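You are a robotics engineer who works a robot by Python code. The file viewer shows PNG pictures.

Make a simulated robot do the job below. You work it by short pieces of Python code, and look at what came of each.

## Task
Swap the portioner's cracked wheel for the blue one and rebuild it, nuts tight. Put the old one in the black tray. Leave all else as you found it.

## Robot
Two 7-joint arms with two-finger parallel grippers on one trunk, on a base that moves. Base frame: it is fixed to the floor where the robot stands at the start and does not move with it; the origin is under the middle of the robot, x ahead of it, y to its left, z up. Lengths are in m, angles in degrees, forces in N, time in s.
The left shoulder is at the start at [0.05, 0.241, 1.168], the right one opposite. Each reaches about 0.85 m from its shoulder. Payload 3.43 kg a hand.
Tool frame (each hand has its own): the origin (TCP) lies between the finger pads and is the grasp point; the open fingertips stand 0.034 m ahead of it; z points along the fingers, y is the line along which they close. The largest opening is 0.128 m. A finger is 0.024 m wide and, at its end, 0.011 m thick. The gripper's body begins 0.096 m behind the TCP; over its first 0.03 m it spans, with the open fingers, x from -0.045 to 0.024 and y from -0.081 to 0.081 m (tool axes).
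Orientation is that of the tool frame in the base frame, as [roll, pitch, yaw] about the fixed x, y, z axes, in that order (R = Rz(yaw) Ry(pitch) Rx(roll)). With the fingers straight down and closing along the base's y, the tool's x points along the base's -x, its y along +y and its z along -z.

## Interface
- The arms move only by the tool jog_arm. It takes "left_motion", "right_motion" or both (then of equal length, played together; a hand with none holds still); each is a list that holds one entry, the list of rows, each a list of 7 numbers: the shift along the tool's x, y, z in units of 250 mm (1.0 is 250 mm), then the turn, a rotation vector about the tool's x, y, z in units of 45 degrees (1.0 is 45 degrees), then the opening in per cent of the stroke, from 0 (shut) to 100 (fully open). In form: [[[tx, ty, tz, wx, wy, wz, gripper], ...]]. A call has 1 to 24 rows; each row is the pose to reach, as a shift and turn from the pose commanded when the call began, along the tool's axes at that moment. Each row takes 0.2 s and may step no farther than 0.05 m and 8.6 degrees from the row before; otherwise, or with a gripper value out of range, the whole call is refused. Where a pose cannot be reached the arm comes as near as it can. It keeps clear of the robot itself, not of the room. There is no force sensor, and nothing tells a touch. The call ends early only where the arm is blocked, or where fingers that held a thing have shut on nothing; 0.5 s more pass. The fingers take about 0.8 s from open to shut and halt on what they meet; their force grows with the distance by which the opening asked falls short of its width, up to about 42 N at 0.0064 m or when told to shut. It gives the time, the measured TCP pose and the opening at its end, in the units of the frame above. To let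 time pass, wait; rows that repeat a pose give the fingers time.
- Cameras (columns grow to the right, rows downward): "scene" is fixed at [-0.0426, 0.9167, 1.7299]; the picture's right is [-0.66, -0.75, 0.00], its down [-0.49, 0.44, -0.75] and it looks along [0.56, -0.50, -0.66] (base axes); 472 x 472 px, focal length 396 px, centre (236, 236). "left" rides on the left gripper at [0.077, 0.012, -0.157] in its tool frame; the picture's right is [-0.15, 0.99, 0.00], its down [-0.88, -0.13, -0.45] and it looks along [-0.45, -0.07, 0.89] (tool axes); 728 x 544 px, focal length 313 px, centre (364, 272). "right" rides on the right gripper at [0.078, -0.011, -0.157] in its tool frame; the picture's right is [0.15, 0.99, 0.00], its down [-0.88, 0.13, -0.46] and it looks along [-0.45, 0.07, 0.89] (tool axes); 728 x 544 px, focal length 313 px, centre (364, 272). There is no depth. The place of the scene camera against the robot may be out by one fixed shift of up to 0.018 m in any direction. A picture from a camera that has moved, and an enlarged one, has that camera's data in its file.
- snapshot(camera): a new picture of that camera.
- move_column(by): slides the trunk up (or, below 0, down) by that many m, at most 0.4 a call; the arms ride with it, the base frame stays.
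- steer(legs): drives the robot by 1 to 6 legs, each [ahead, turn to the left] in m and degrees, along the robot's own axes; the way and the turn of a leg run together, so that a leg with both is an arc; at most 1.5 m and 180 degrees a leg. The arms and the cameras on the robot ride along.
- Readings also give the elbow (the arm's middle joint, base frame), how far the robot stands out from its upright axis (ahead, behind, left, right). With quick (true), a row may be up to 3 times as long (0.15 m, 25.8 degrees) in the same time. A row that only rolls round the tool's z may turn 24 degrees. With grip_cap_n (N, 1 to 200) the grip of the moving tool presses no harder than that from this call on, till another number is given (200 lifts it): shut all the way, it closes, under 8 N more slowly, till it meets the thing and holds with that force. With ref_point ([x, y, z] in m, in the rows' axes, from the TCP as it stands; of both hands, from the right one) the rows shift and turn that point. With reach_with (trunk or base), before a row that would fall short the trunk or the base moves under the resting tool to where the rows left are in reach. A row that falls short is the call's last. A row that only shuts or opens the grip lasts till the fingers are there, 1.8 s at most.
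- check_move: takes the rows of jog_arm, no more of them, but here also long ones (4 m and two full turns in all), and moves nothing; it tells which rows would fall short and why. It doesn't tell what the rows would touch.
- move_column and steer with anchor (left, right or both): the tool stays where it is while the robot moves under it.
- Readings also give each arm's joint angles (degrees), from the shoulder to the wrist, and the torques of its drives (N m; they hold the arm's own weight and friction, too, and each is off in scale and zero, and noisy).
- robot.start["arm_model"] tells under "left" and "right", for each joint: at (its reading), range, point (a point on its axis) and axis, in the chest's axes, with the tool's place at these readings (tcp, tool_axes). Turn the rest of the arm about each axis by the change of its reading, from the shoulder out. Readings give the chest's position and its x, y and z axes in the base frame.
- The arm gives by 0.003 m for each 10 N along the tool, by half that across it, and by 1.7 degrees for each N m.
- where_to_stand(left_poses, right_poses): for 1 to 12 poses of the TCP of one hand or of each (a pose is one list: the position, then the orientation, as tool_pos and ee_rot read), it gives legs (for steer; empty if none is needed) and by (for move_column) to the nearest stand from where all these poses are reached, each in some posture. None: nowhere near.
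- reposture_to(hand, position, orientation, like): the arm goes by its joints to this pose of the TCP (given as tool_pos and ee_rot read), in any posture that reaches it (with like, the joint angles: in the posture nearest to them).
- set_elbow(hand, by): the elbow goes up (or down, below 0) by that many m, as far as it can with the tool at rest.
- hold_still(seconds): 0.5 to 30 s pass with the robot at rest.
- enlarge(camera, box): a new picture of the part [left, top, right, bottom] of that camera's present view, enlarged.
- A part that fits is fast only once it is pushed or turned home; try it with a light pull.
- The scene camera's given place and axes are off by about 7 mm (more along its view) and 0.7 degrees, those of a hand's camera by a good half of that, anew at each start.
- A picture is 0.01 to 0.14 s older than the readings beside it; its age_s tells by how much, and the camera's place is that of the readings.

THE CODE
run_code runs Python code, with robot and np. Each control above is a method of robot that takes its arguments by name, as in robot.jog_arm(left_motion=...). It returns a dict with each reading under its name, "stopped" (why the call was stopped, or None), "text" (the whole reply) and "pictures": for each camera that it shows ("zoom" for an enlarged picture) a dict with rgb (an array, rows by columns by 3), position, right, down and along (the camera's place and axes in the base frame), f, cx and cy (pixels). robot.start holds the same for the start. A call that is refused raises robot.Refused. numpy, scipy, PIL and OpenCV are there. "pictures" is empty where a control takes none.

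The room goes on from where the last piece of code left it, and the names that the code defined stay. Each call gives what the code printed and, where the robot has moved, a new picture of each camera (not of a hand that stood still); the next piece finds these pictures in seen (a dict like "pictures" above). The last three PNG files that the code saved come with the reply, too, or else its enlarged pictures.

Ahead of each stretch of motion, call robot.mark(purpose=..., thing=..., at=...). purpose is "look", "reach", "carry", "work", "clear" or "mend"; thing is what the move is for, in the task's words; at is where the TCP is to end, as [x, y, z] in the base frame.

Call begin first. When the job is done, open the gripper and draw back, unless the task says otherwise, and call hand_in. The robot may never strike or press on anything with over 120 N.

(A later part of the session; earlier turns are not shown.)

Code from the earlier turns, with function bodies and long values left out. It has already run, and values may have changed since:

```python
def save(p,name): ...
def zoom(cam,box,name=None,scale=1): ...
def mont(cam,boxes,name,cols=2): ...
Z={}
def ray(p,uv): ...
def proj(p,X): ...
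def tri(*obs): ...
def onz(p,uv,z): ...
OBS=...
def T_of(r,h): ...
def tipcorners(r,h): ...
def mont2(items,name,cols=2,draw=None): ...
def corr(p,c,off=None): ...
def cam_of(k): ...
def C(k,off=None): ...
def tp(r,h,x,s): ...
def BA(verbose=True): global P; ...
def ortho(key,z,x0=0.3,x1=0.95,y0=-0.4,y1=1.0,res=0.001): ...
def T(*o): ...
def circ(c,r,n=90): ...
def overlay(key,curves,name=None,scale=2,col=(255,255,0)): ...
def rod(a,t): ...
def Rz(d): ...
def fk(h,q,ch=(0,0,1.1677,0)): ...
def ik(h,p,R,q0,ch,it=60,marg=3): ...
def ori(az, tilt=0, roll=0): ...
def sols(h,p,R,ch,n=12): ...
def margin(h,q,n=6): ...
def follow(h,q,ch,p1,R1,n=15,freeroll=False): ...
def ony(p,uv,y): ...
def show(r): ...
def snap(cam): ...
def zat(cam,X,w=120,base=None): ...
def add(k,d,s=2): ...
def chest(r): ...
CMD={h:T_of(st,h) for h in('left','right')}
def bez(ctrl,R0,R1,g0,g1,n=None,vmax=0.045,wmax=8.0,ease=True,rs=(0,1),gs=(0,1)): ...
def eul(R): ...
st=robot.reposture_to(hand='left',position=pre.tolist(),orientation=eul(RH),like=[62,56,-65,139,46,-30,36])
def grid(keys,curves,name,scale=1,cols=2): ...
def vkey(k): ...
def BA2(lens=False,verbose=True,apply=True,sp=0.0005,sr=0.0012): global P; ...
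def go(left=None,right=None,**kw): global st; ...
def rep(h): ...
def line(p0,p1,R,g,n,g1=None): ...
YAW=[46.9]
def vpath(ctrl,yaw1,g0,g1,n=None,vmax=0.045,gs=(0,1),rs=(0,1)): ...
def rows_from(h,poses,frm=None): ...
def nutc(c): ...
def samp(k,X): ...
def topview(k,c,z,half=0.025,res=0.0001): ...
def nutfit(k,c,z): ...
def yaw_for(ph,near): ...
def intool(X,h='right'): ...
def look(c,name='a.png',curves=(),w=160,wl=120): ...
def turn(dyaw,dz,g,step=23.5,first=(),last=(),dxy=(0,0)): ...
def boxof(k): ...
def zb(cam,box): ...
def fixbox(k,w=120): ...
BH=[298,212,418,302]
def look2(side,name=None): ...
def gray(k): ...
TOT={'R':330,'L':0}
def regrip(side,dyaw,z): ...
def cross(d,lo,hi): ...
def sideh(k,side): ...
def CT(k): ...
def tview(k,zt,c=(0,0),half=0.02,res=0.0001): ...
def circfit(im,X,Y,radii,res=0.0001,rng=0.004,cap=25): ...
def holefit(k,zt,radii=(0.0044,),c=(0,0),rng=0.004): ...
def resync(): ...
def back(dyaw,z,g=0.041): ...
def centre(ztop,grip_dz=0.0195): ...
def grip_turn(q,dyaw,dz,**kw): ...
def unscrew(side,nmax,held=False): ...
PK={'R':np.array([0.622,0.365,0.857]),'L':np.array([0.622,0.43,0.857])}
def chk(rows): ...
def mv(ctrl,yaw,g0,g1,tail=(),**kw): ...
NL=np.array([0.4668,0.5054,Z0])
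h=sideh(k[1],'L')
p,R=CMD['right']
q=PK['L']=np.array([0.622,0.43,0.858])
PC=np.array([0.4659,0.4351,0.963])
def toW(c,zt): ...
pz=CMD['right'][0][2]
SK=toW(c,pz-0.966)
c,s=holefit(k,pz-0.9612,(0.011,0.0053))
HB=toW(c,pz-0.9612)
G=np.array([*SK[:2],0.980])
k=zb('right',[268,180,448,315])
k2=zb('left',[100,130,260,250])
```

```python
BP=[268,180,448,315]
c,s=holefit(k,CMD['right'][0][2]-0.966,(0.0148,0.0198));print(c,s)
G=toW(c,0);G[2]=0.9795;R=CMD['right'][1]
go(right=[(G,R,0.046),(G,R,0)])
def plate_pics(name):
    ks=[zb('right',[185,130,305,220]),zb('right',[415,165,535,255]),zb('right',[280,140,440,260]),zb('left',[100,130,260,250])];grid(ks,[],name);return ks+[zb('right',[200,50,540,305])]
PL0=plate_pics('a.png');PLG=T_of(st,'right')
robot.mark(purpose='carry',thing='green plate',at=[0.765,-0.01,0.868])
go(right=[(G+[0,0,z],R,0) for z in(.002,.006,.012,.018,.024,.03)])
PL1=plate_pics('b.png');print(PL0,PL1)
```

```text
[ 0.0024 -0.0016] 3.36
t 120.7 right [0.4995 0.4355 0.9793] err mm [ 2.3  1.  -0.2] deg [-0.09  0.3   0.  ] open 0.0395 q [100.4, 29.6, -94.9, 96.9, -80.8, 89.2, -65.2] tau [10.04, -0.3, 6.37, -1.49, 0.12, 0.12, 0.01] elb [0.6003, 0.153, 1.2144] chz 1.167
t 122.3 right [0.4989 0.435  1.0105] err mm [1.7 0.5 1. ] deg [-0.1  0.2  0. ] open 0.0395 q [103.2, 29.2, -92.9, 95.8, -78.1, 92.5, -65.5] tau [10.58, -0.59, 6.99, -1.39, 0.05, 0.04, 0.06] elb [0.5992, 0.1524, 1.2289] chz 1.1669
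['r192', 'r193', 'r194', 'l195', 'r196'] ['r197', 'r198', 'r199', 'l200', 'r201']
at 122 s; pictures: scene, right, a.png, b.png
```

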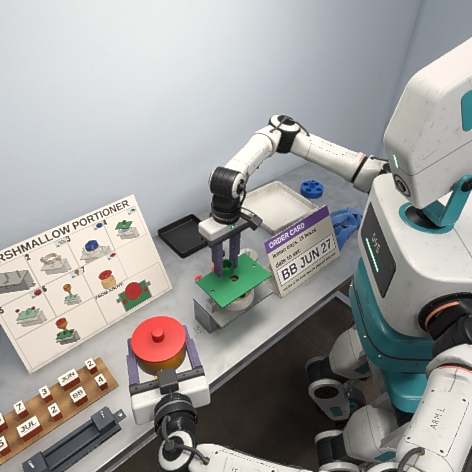

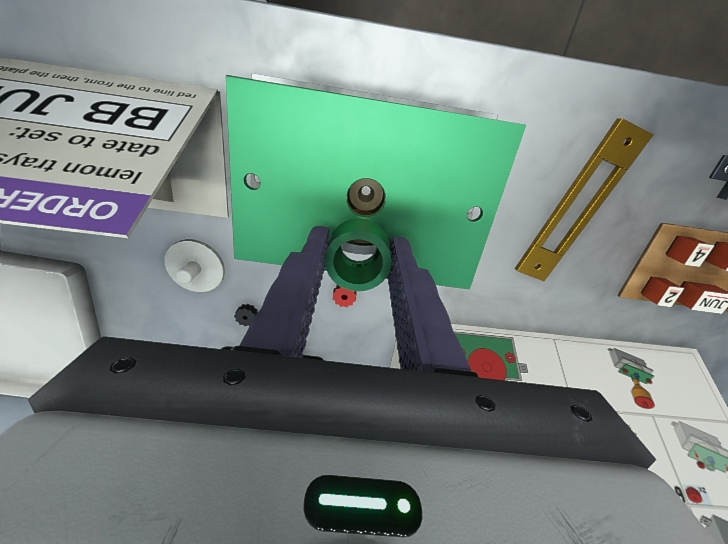

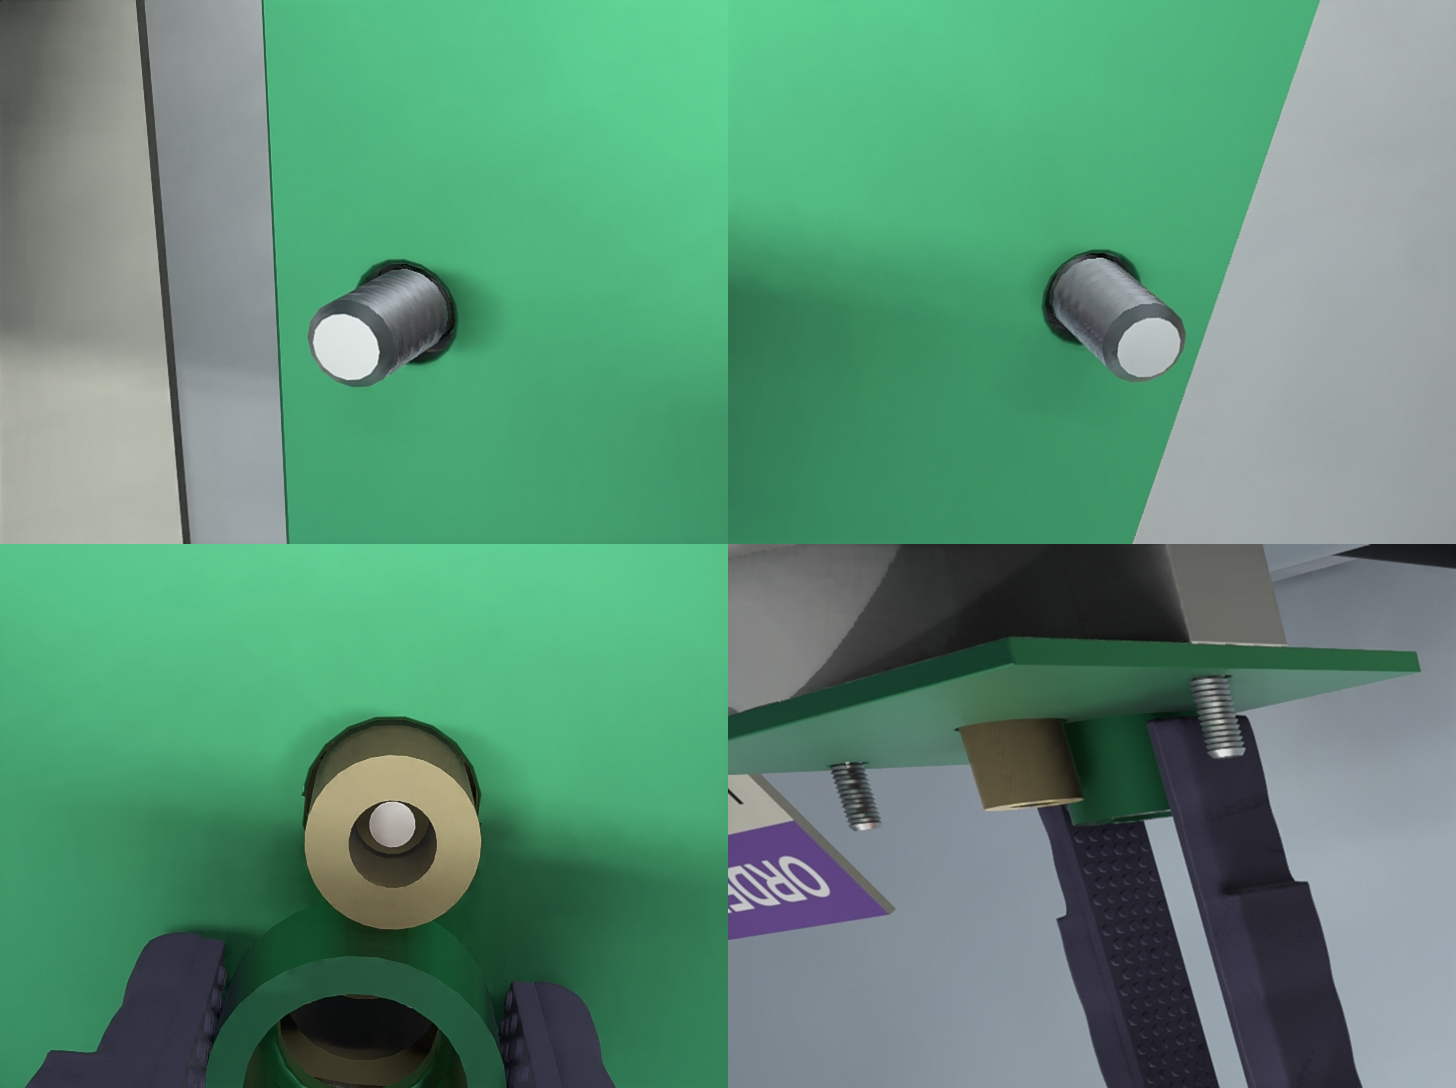

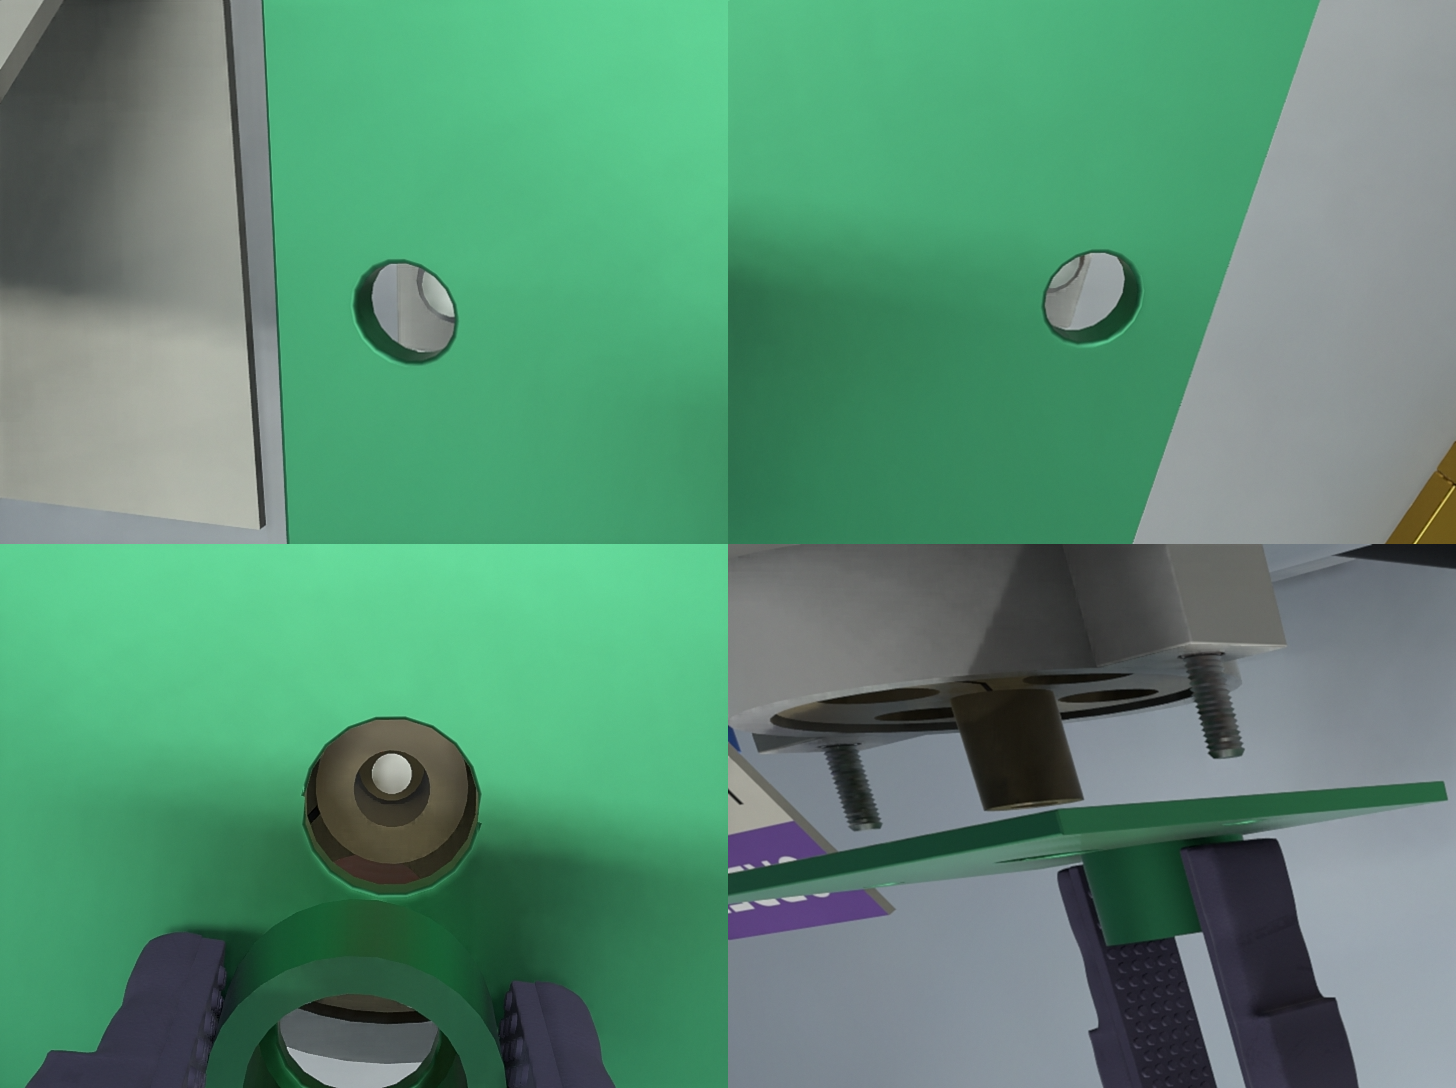

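```python
print(T(('r2',(214,226)),('s3',(343,187))),T(('r2',(447,266)),('s3',(168,277))))
wt=[onz(C('r122'),uv,0.843) for uv in[(552,252),(598,358),(720,172)]];print(wt,(wt[1]+wt[2])/2)
WT=np.array([0.728+0.033,-0.008,0.866])
resync()
rows=vpath([CMD['right'][0],(0.52,0.435,1.06),(0.69,0.40,1.07),(0.761,0.05,1.03),WT+[0,0,.09],WT+[0,0,.012]],-4,0,0);print(len(rows));chk(rows)
for r in rows: print(r[0].round(3))
```

```text
(array([ 0.6152, -0.114 ,  0.8455]), [1.8, 1.8]) (array([0.6306, 0.1045, 0.8425]), [3.1, 3.1])
[array([0.625 , 0.1207, 0.843 ]), array([ 0.612 , -0.1185,  0.843 ]), array([0.8381, 0.0991, 0.843 ])] [ 0.7251 -0.0097  0.843 ]
18
[0.507 0.434 1.025]
[0.533 0.431 1.047]
[0.573 0.424 1.061]
[0.614 0.415 1.065]
[0.651 0.393 1.066]
[0.678 0.36  1.064]
[0.697 0.321 1.06 ]
[0.712 0.281 1.056]
[0.722 0.239 1.052]
[0.731 0.197 1.047]
[0.739 0.156 1.04 ]
[0.747 0.114 1.033]
[0.754 0.073 1.022]
[0.76  0.034 1.004]
[0.761 0.008 0.971]
[ 0.761 -0.004  0.93 ]
[ 0.761 -0.008  0.895]
[ 0.761 -0.008  0.878]
at 122 s; pictures: scene
```

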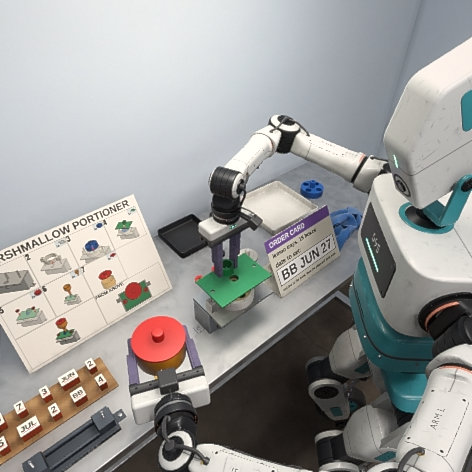

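```python
go(right=rows+[(WT+[0,0,z],ori(-4),0) for z in(.007,.004,.002,0.0005)]);YAW[0]=-4
k=zb('right',[200,50,540,305]);k2=zat('scene',WT-[0.03,0,.03],100);grid([k,k2],[],'a.png')
```

```text
t 127.2 right [ 0.7591 -0.0077  0.8663] err mm [-1.9  0.3 -0.2] deg [ 0.01  0.2  -0.  ] open 0.0395 q [99.4, 98.3, -109.4, 91.8, -91.6, 80.0, -135.3] tau [3.4, -2.55, 6.95, 0.12, 0.11, 0.02, 0.01] elb [0.5241, -0.1842, 1.1566] chz 1.1668
at 127 s; pictures: scene, right, a.png
```

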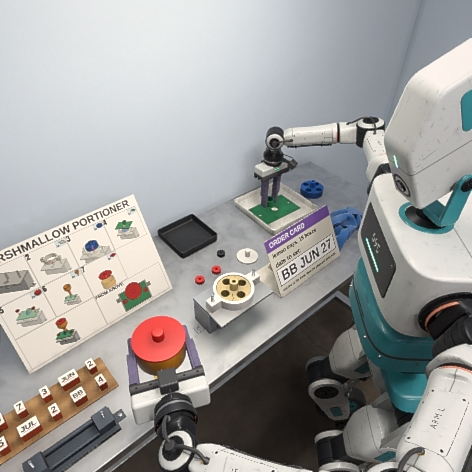

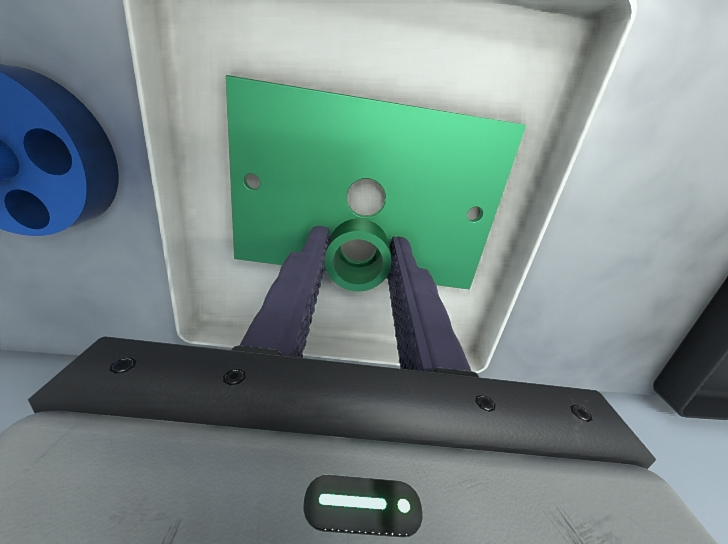

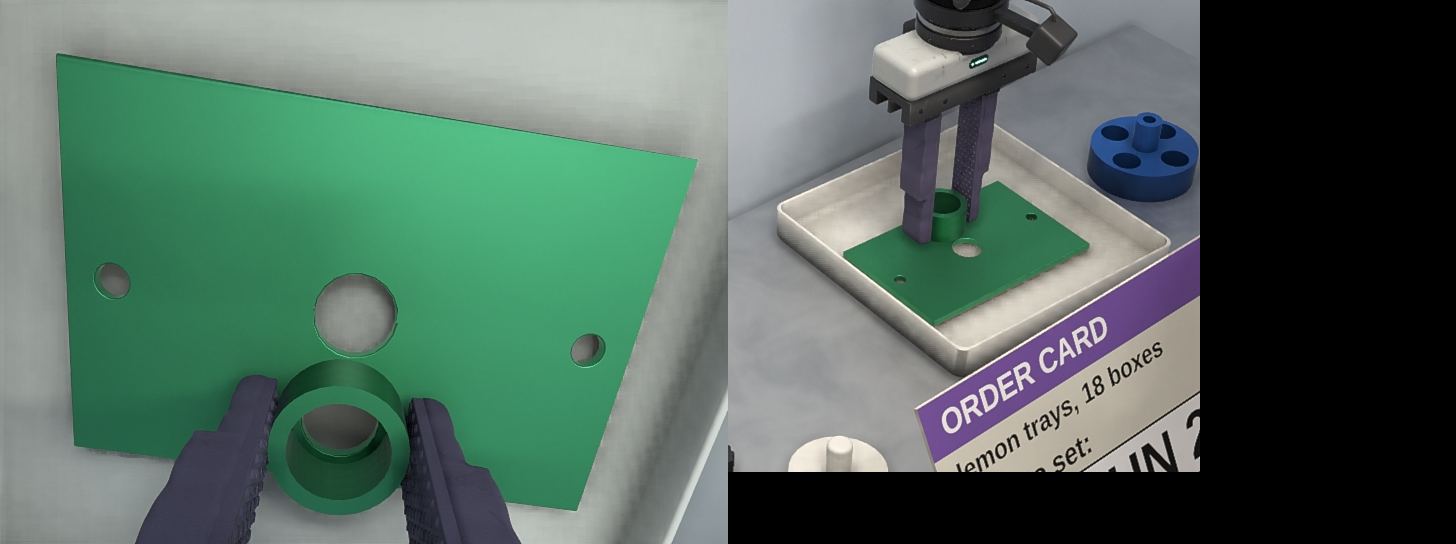

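```python
R=ori(-4)
robot.mark(purpose='clear',thing='green plate',at=(WT+[0,0,.04]).tolist())
go(right=[(WT+[0,0,-0.0003],R,0),(WT+[0,0,-0.0003],R,0.052)]);resync();WTM=CMD['right'][0].copy()
kk=zb('right',BP);print(holefit(kk,0.0135,(0.0148,0.0198)))
k=zb('right',[200,50,540,305])
HG=np.array([0.4658,0.4354,0.974])
robot.mark(purpose='reach',thing='cracked wheel',at=HG.tolist())
mv([WT+[0,0,.1],(0.70,0.2,1.04),HG+[0.01,0,.085],HG+[0,0,.04],HG],-1,0.052,0.040)
resync()
k1=zb('right',[238,150,478,330]);k2=zb('left',[100,130,260,250]);k3=zb('right',BH);grid([k,k1,k2,k3],[],'a.png')
print(k1,k2,k3,holefit(k3,CMD['right'][0][2]-0.9612,(0.011,0.0055)))
```

```text
t 128.1 right [ 0.7603 -0.0085  0.8669] err mm [-0.7 -0.5  1.2] deg [ 0.01  0.2  -0.  ] open 0.0525 q [99.2, 98.2, -109.5, 91.6, -91.5, 79.8, -135.3] tau [3.55, -1.82, 6.11, 0.04, 0.06, 0.05, 0.02] elb [0.5238, -0.1819, 1.1543] chz 1.1668
(array([ 0.0006, -0.0001]), np.float64(3.56))
17 rows
t 132.0 right [0.4656 0.4362 0.9728] err mm [-0.2  0.8 -1.2] deg [-0.1 -0.2 -0. ] open 0.0414 q [101.8, 26.7, -96.9, 100.1, -80.1, 86.9, -59.6] tau [9.55, -0.4, 6.21, -1.31, -0.04, -0.05, 0.01] elb [0.5962, 0.1639, 1.2235] chz 1.1669
r207 l208 r209 (array([ 0.0016, -0.0011]), np.float64(4.3))
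at 132 s; pictures: scene, right, a.png
```

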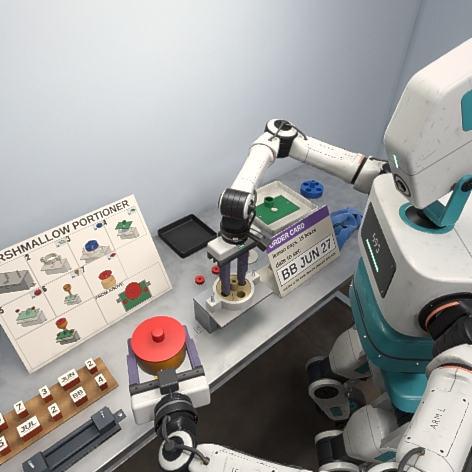

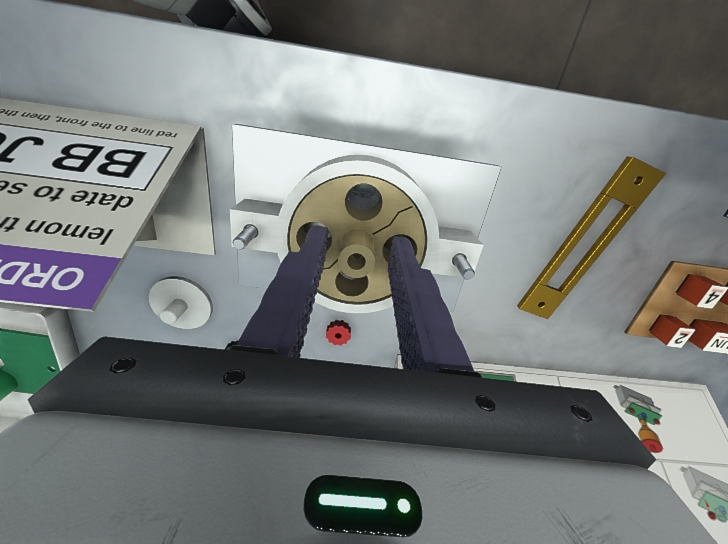

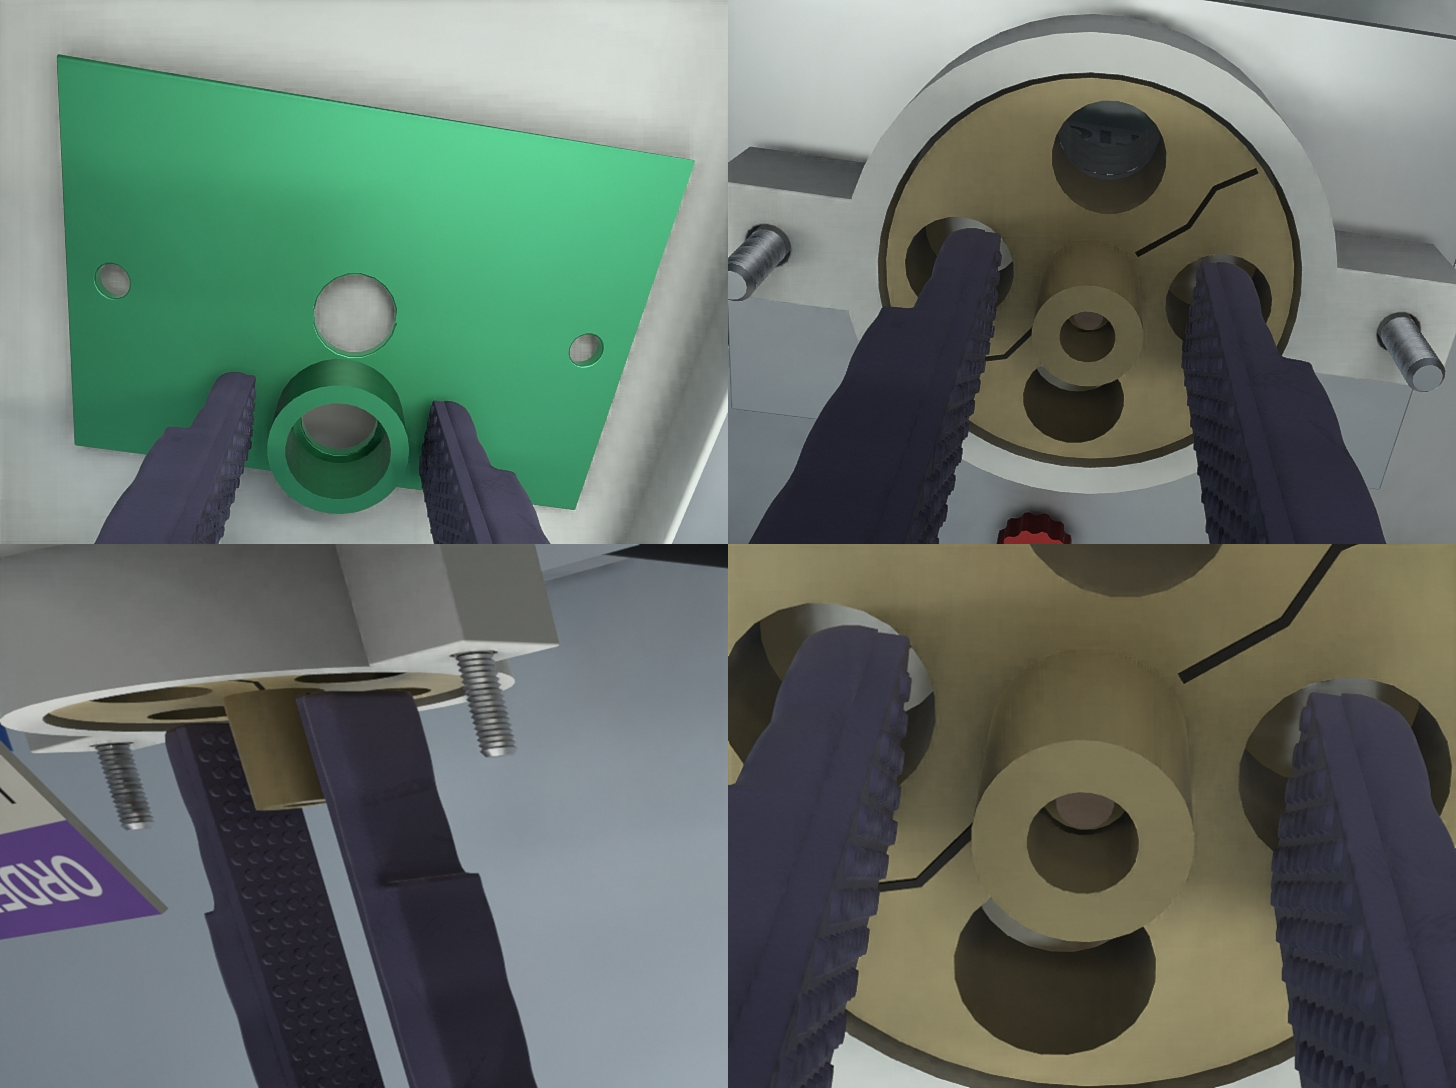

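```python
c,s=holefit(k3,CMD['right'][0][2]-0.9612,(0.011,0.0055))
G=toW(c*0.9,0);G[2]=0.974;R=CMD['right'][1]
go(right=[(G,R,0.032),(G,R,0)])
def wheel_pics(name):
    ks=[zb('right',[218,130,498,340]),zb('right',BH),zb('left',[90,110,290,260]),zb('scene',[190,240,280,330])];grid(ks,[],name);return ks
W0=wheel_pics('a.png');print(holefit(W0[1],0.0128,(0.011,0.0055)));WG=G.copy()
BT=np.array([0.802,0.335,0.889])
robot.mark(purpose='carry',thing='cracked wheel',at=BT.tolist())
go(right=[(G+[0,0,z],R,0) for z in(.002,.007,.014,.022,.031,.04,.047,.052)])
W1=wheel_pics('b.png');print(W0,W1,holefit(W1[1],0.0128,(0.011,0.0055)))
```

```text
t 132.6 right [0.4649 0.4355 0.9742] err mm [0.7 0.7 0.2] deg [-0.1 -0.1 -0. ] open 0.0212 q [101.9, 26.8, -96.8, 100.5, -80.0, 86.9, -59.3] tau [9.78, 0.68, 6.43, -1.07, -0.04, -0.03, 0.02] elb [0.5963, 0.1654, 1.2234] chz 1.1669
(array([ 0.0004, -0.    ]), np.float64(3.57))
t 134.5 right [0.465  0.4354 1.0246] err mm [ 0.8  0.6 -1.4] deg [-0.1 -0.1  0.1] open 0.0212 q [107.0, 26.4, -94.1, 98.5, -74.6, 91.4, -60.5] tau [9.7, -0.05, 6.4, -2.1, 0.01, 0.09, 0.03] elb [0.5904, 0.1645, 1.2496] chz 1.1668
['r210', 'r211', 'l212', 's213'] ['r214', 'r215', 'l216', 's217'] (array([ 0.0004, -0.    ]), np.float64(4.01))
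at 135 s; pictures: scene, right, a.png, b.png
```

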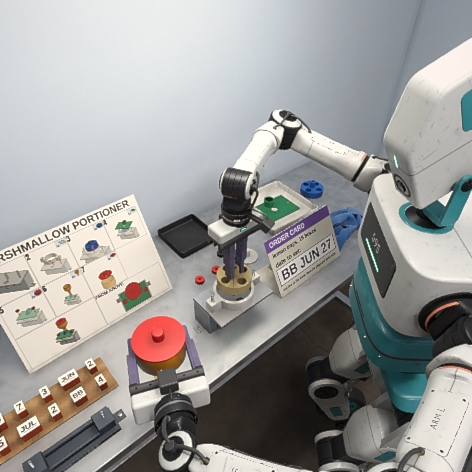

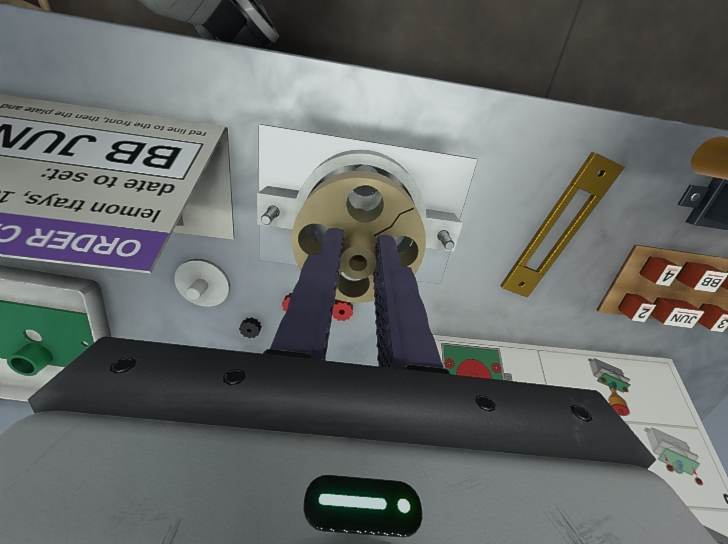

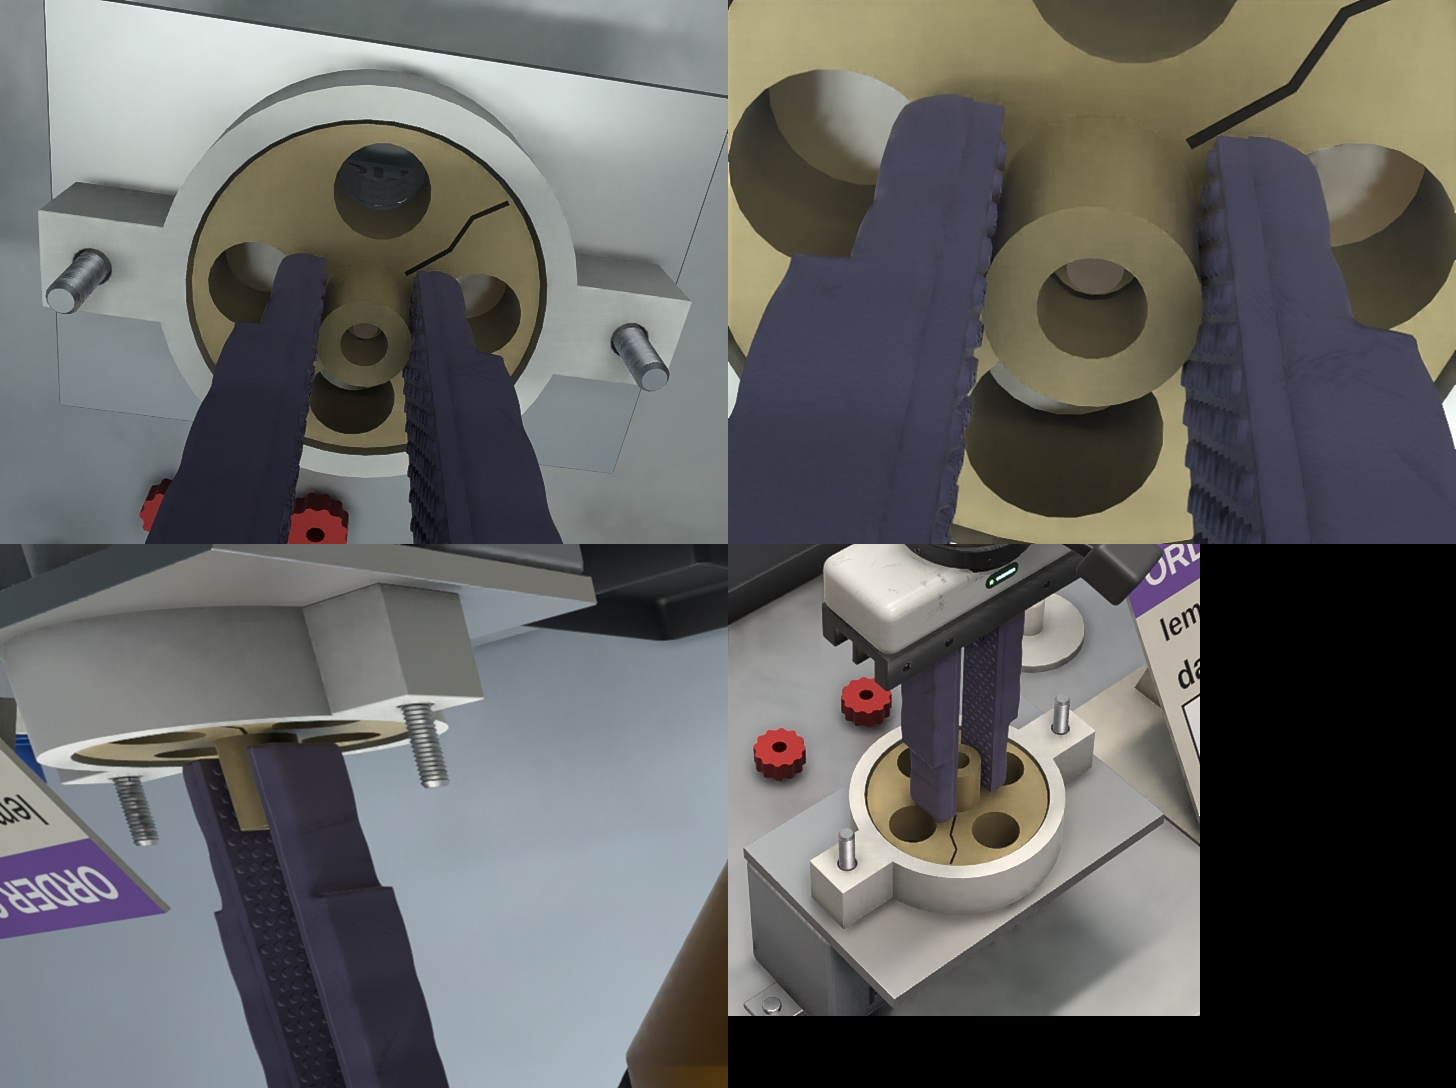

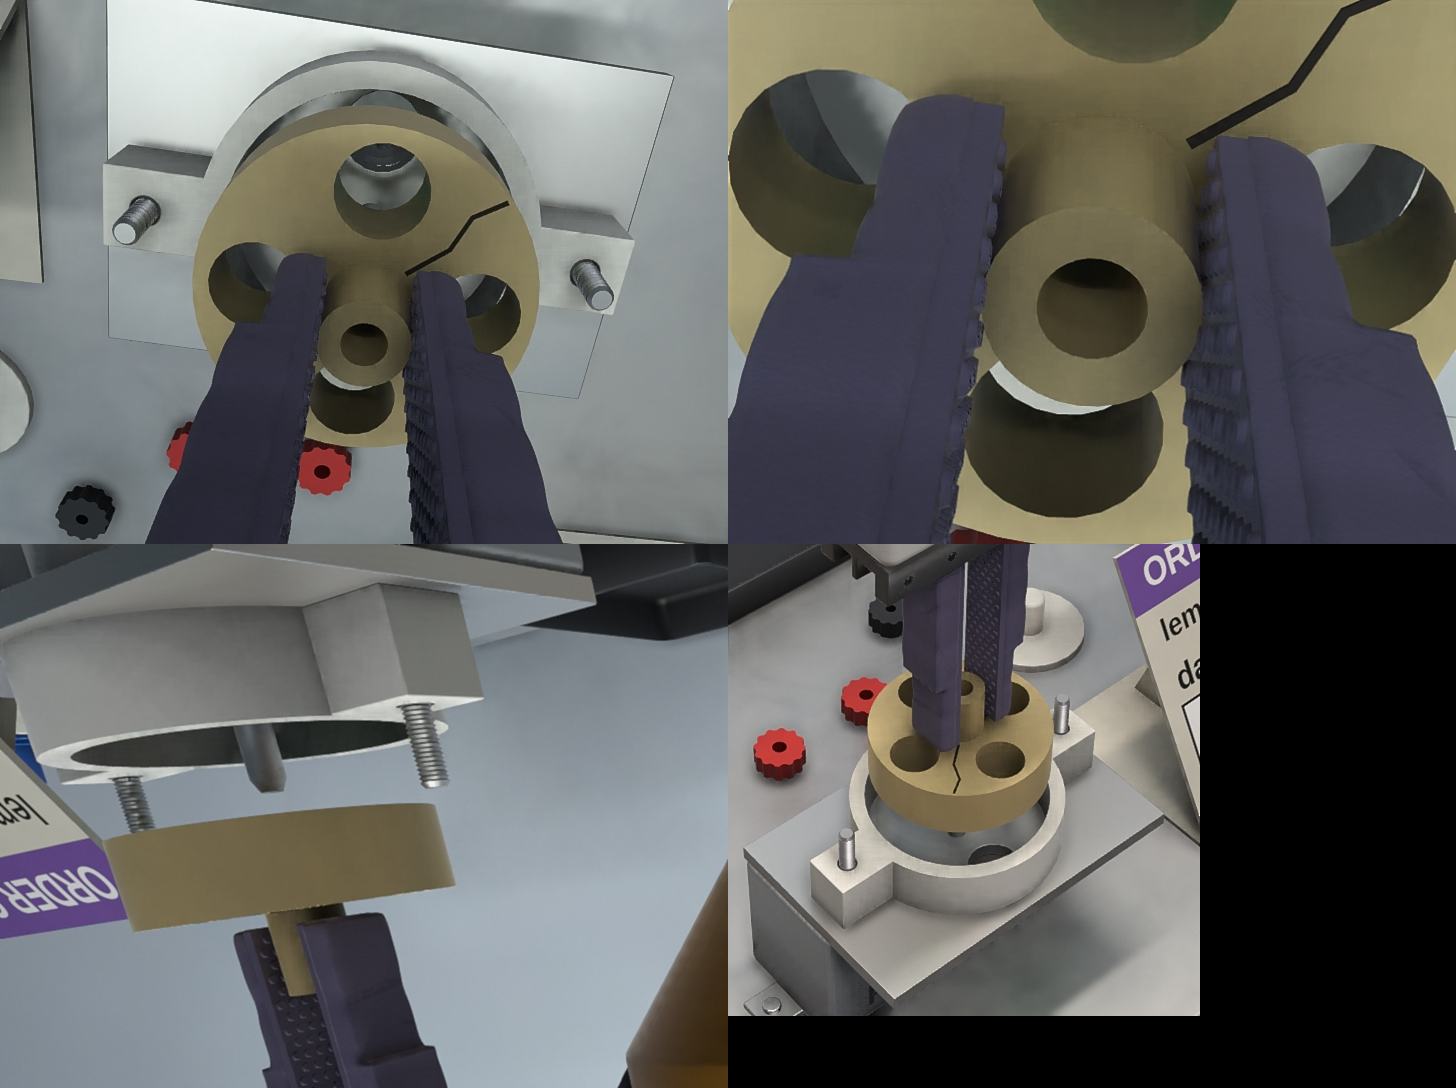

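```python
resync();BT=np.array([0.805,0.335,0.888])
print([onz(C('s2'),uv,0.846) for uv in[(154,392),(197,206)]])
mv([(0.50,0.43,1.055),(0.78,0.345,1.03),BT+[0,0,.07],BT+[0,0,.012]],-5,0,0,tail=[BT+[0,0,z] for z in(.006,.003,.0005)])
k=zb('right',[200,110,520,350]);k2=zat('scene',BT-[0,0,.04],100);grid([k,k2],[],'a.png')
```

```text
[array([0.7398, 0.4074, 0.846 ]), array([0.885 , 0.2616, 0.846 ])]
15 rows
t 138.0 right [0.8039 0.3345 0.8893] err mm [-1.1 -0.5  0.8] deg [-0.08  0.21  0.2 ] open 0.0212 q [89.3, 40.2, -98.7, 49.4, -84.4, 82.9, -119.5] tau [11.98, -0.3, 4.93, -0.85, 0.01, 0.09, 0.02] elb [0.6201, 0.1015, 1.16] chz 1.1684
at 138 s; pictures: scene, right, a.png
```

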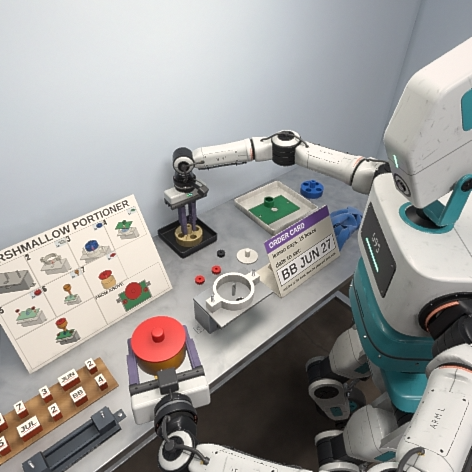

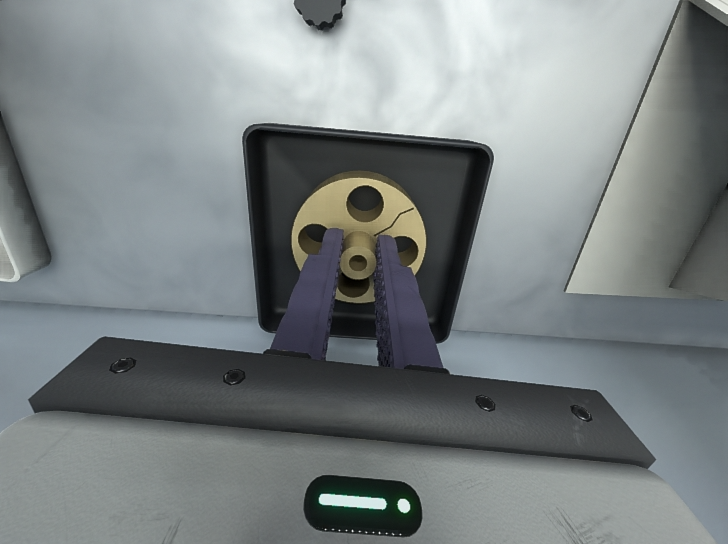

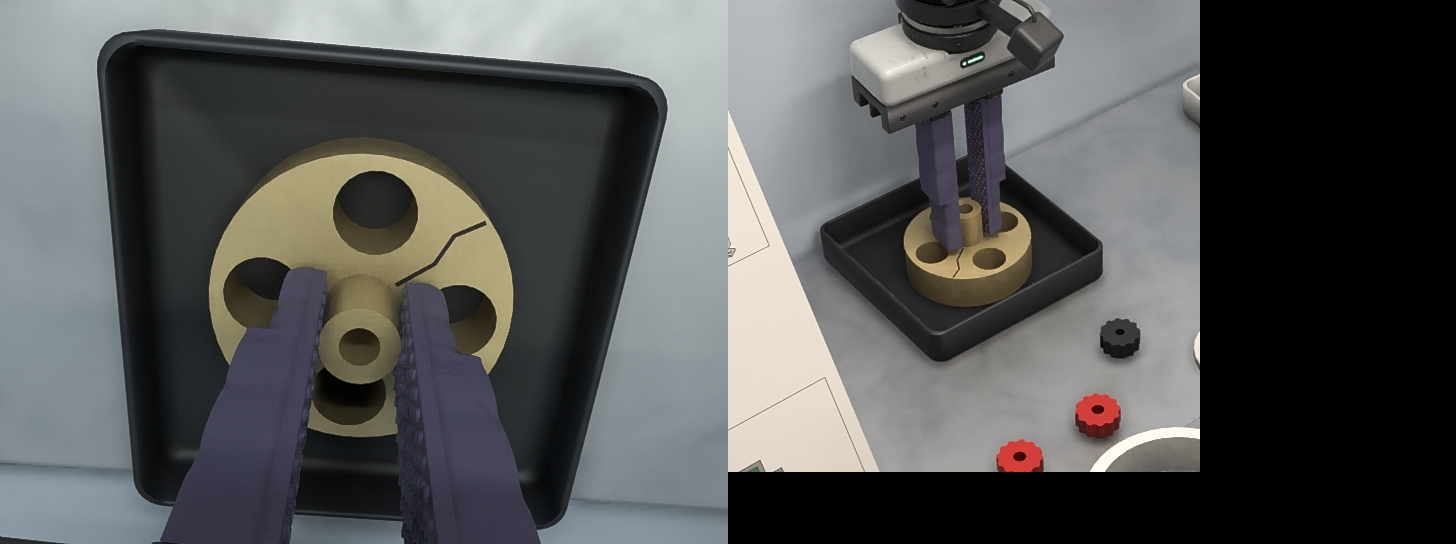

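```python
R=ori(-5)
robot.mark(purpose='clear',thing='cracked wheel',at=(BT+[0,0,.04]).tolist())
go(right=[(BT+[0,0,-0.0005],R,0),(BT+[0,0,-0.0005],R,0.045)]);resync()
kk=zb('right',BH);print(holefit(kk,0.0128,(0.011,0.0055)))
print(T(*OBS['blue']))
BG=np.array([0.716,-0.204,0.8865])
robot.mark(purpose='reach',thing='blue wheel',at=BG.tolist())
mv([BT+[0,0,.085],(0.76,0.08,0.975),BG+[0,0,.09],BG+[0,0,.035],BG],-82,0.045,0.045)
resync()
k1=zb('right',[218,130,498,340]);k3=zb('right',BH);k2=zat('scene',BG-[0,0,.03],78);grid([k1,k3,k2,kk],[],'a.png')
print(k1,k3,holefit(k3,0.0135,(0.011,0.0055)))
```

```text
t 138.9 right [0.8048 0.335  0.8904] err mm [-0.2  0.   2.9] deg [-0.07  0.31  0.2 ] open 0.0451 q [89.2, 40.1, -98.6, 49.0, -84.3, 82.9, -119.7] tau [10.96, -0.38, 4.57, -0.54, 0.0, 0.03, 0.04] elb [0.6197, 0.101, 1.1598] chz 1.1684
(array([ 0.0016, -0.0003]), np.float64(5.14))
(array([ 0.7172, -0.2073,  0.8711]), [0.8, 1.3, 0.7])
17 rows
t 142.8 right [ 0.7139 -0.2044  0.8848] err mm [-2.1 -0.4 -1.7] deg [-0.14  0.28 -0.2 ] open 0.0454 q [97.0, 121.0, -100.4, 85.8, -93.3, 85.6, -85.6] tau [-0.61, -3.17, 6.99, 0.74, 0.04, -0.56, 0.04] elb [0.42, -0.2474, 1.1471] chz 1.1682
r222 r223 (array([0.0036, 0.0003]), np.float64(1.28))
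at 143 s; pictures: scene, right, a.png
```

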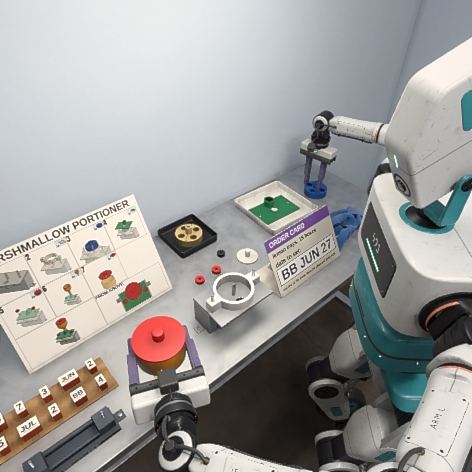

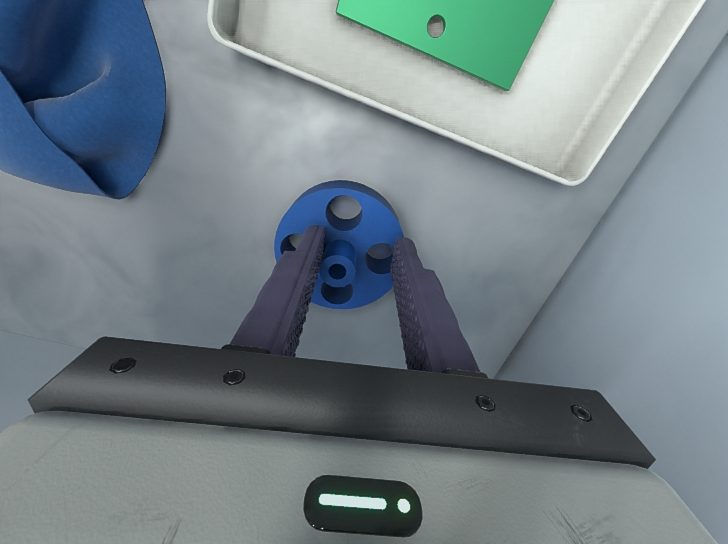

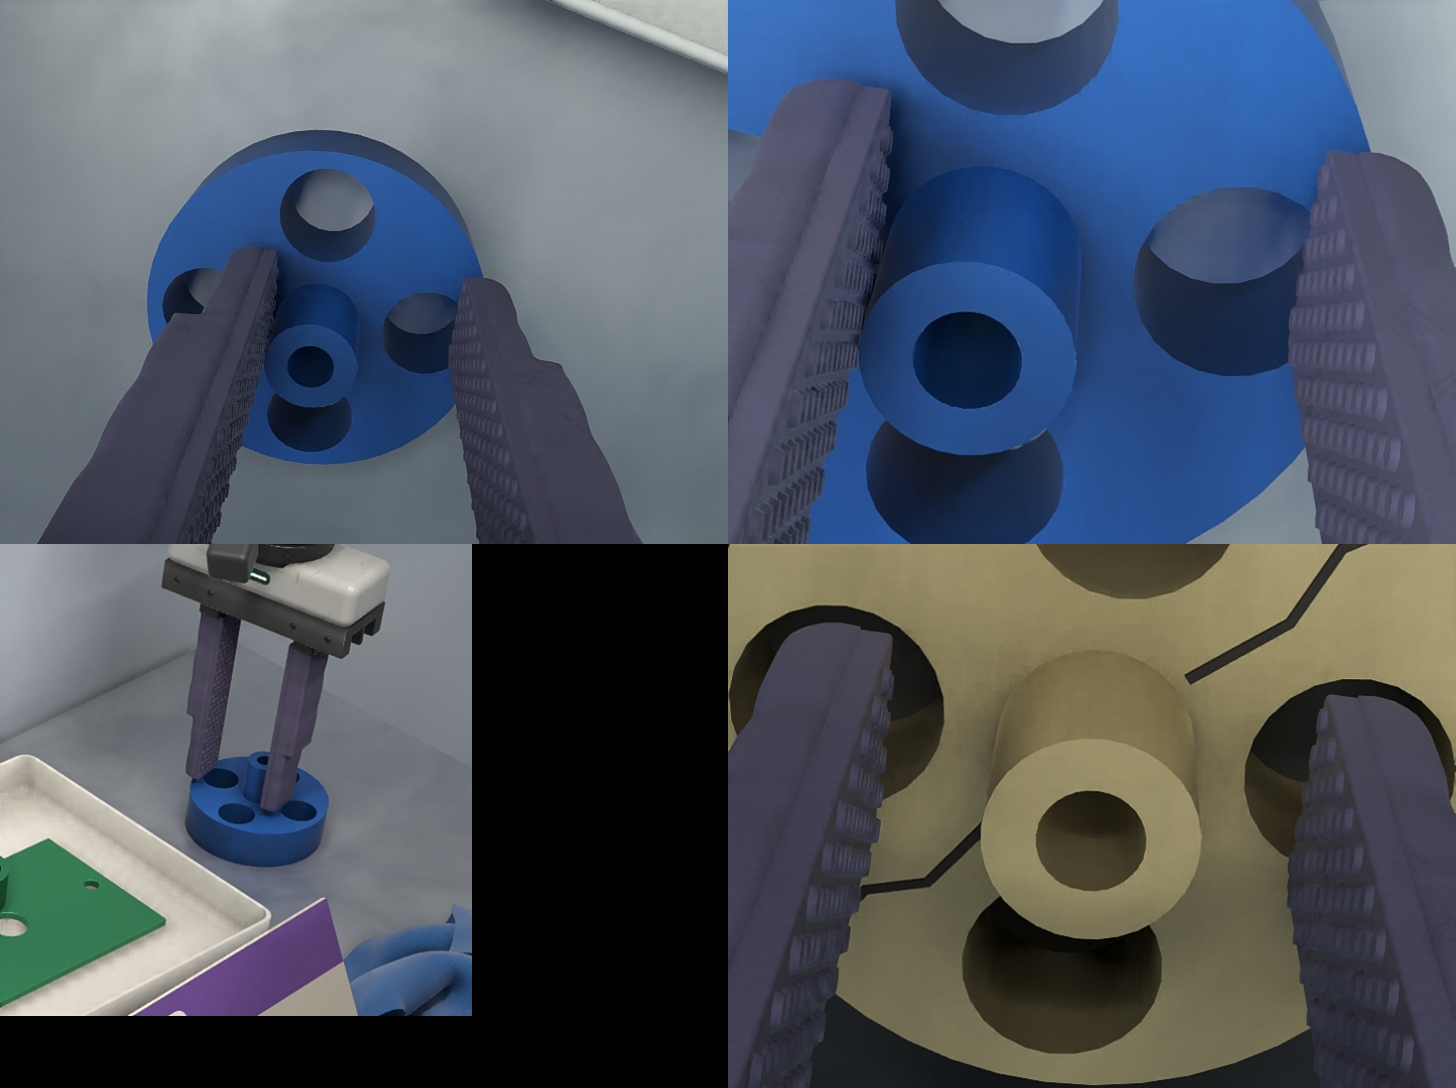

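```python
p=Z['s129'];s_=p['f']/395.5;l=round(236-p['cx']/s_);t=round(236-p['cy']/s_)
ks=zb('scene',[l,t,l+78,t+78]);grid(['s129',ks],[tipcorners(st,'right')],'a.png',scale=1.5)
for zt in(0.0115,0.0135,0.0155): 
    c,s=holefit(k3,zt,(0.011,0.0055),c=(-0.006,-0.012));print(zt,c,s,toW(c,zt))
print(st['text']);print(Z[k3]['position'])
```

```text
0.0115 [-0.0065 -0.0116] 4.2 [ 0.7044 -0.2123  0.8742]
0.0135 [-0.0075 -0.0117] 4.39 [ 0.7044 -0.2133  0.8722]
0.0155 [-0.0085 -0.0117] 3.98 [ 0.7045 -0.2142  0.8702]
t: 142.8
left_tool_pos: [0.3788, 0.7106, 1.0356]
left_ee_rot: [179.2, 78.2, 155.4]
left_opening: 0.0965
left_joint angles: [104.4, 53.2, -127.7, 83.3, 20.1, 45.5, 67.1]
left_joint torques: [15.28, -1.01, 7.12, -0.6, 0.8, 0.48, 0.06]
left_elbow: [-0.078, 0.677, 1.2061]
right_tool_pos: [0.7139, -0.2044, 0.8848]
right_ee_rot: [-179.7, 0.1, 97.8]
right_opening: 0.0454
right_joint angles: [97.0, 121.0, -100.4, 85.8, -93.3, 85.6, -85.6]
right_joint torques: [-0.61, -3.17, 6.99, 0.74, 0.04, -0.56, 0.04]
right_elbow: [0.42, -0.2474, 1.1471]
right joints allow a turn about the tool's z of: [260.0, -80.0]
trunk travel left (down, up): [-0.339, 0.062]
robot x, y, heading: [0.1067, 0.1711, 46.9]
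stands out: [0.648, 0.28, 0.55, 0.763]
chest position: [0.1041, 0.1735, 1.1682]
chest axes: [[0.6831, 0.7303, 0.0], [-0.7303, 0.6831, -0.0002], [-0.0001, 0.0001, 1.0]]
[ 0.6949 -0.1276  1.0432]
at 143 s; pictures: a.png
```

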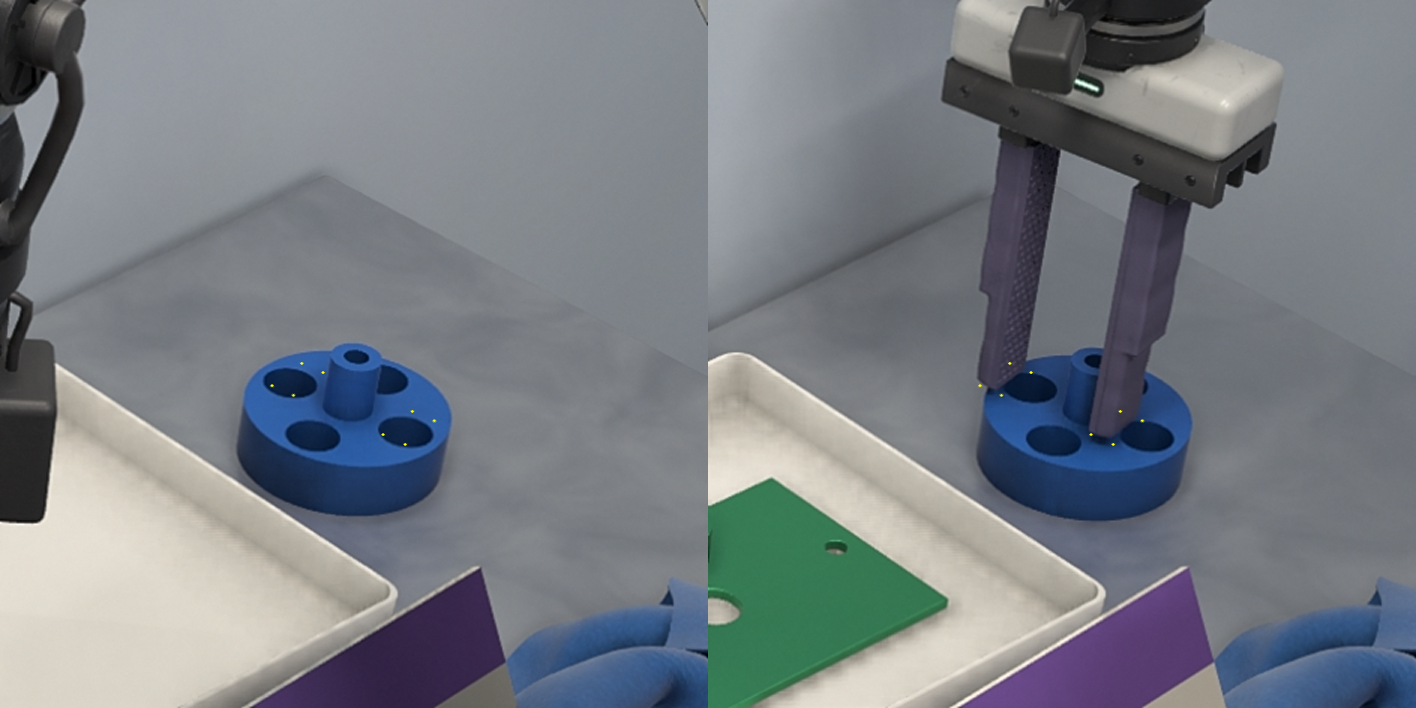

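```python
c,s=holefit(k3,0.013,(0.011,0.0055),c=(-0.006,-0.012));G=toW(c,0);G[2]=0.8858;R=CMD['right'][1]
go(right=line(CMD['right'][0],G,R,0.045,3));resync()
k3=zb('right',BH);c,s=holefit(k3,0.013,(0.011,0.0055));print(c,s)
assert s>2.5
G=toW(c,0);G[2]=0.8858
go(right=[(G,R,0.034),(G,R,0)])
k1=zb('right',[218,130,498,340]);k3=zb('right',BH);grid([k1,k3,W1[0],W1[1]],[],'a.png');print(k1,k3,holefit(k3,0.0128,(0.011,0.0055)))
```

```text
t 143.9 right [ 0.7043 -0.2107  0.8877] err mm [-0.2  2.3  1.9] deg [0.09 0.11 0.  ] open 0.0451 q [96.2, 123.2, -99.6, 87.2, -93.2, 85.6, -86.7] tau [-1.77, -1.2, 6.63, 1.14, 0.05, 0.09, 0.08] elb [0.407, -0.2532, 1.1462] chz 1.1683
[-0.0016 -0.004 ] 1.38
Traceback (most recent call last):
  File "code49", line 5, in <module>
    assert s>2.5
           ^^^^^
AssertionError
at 144 s; pictures: scene, right, 251_zoom.png
```

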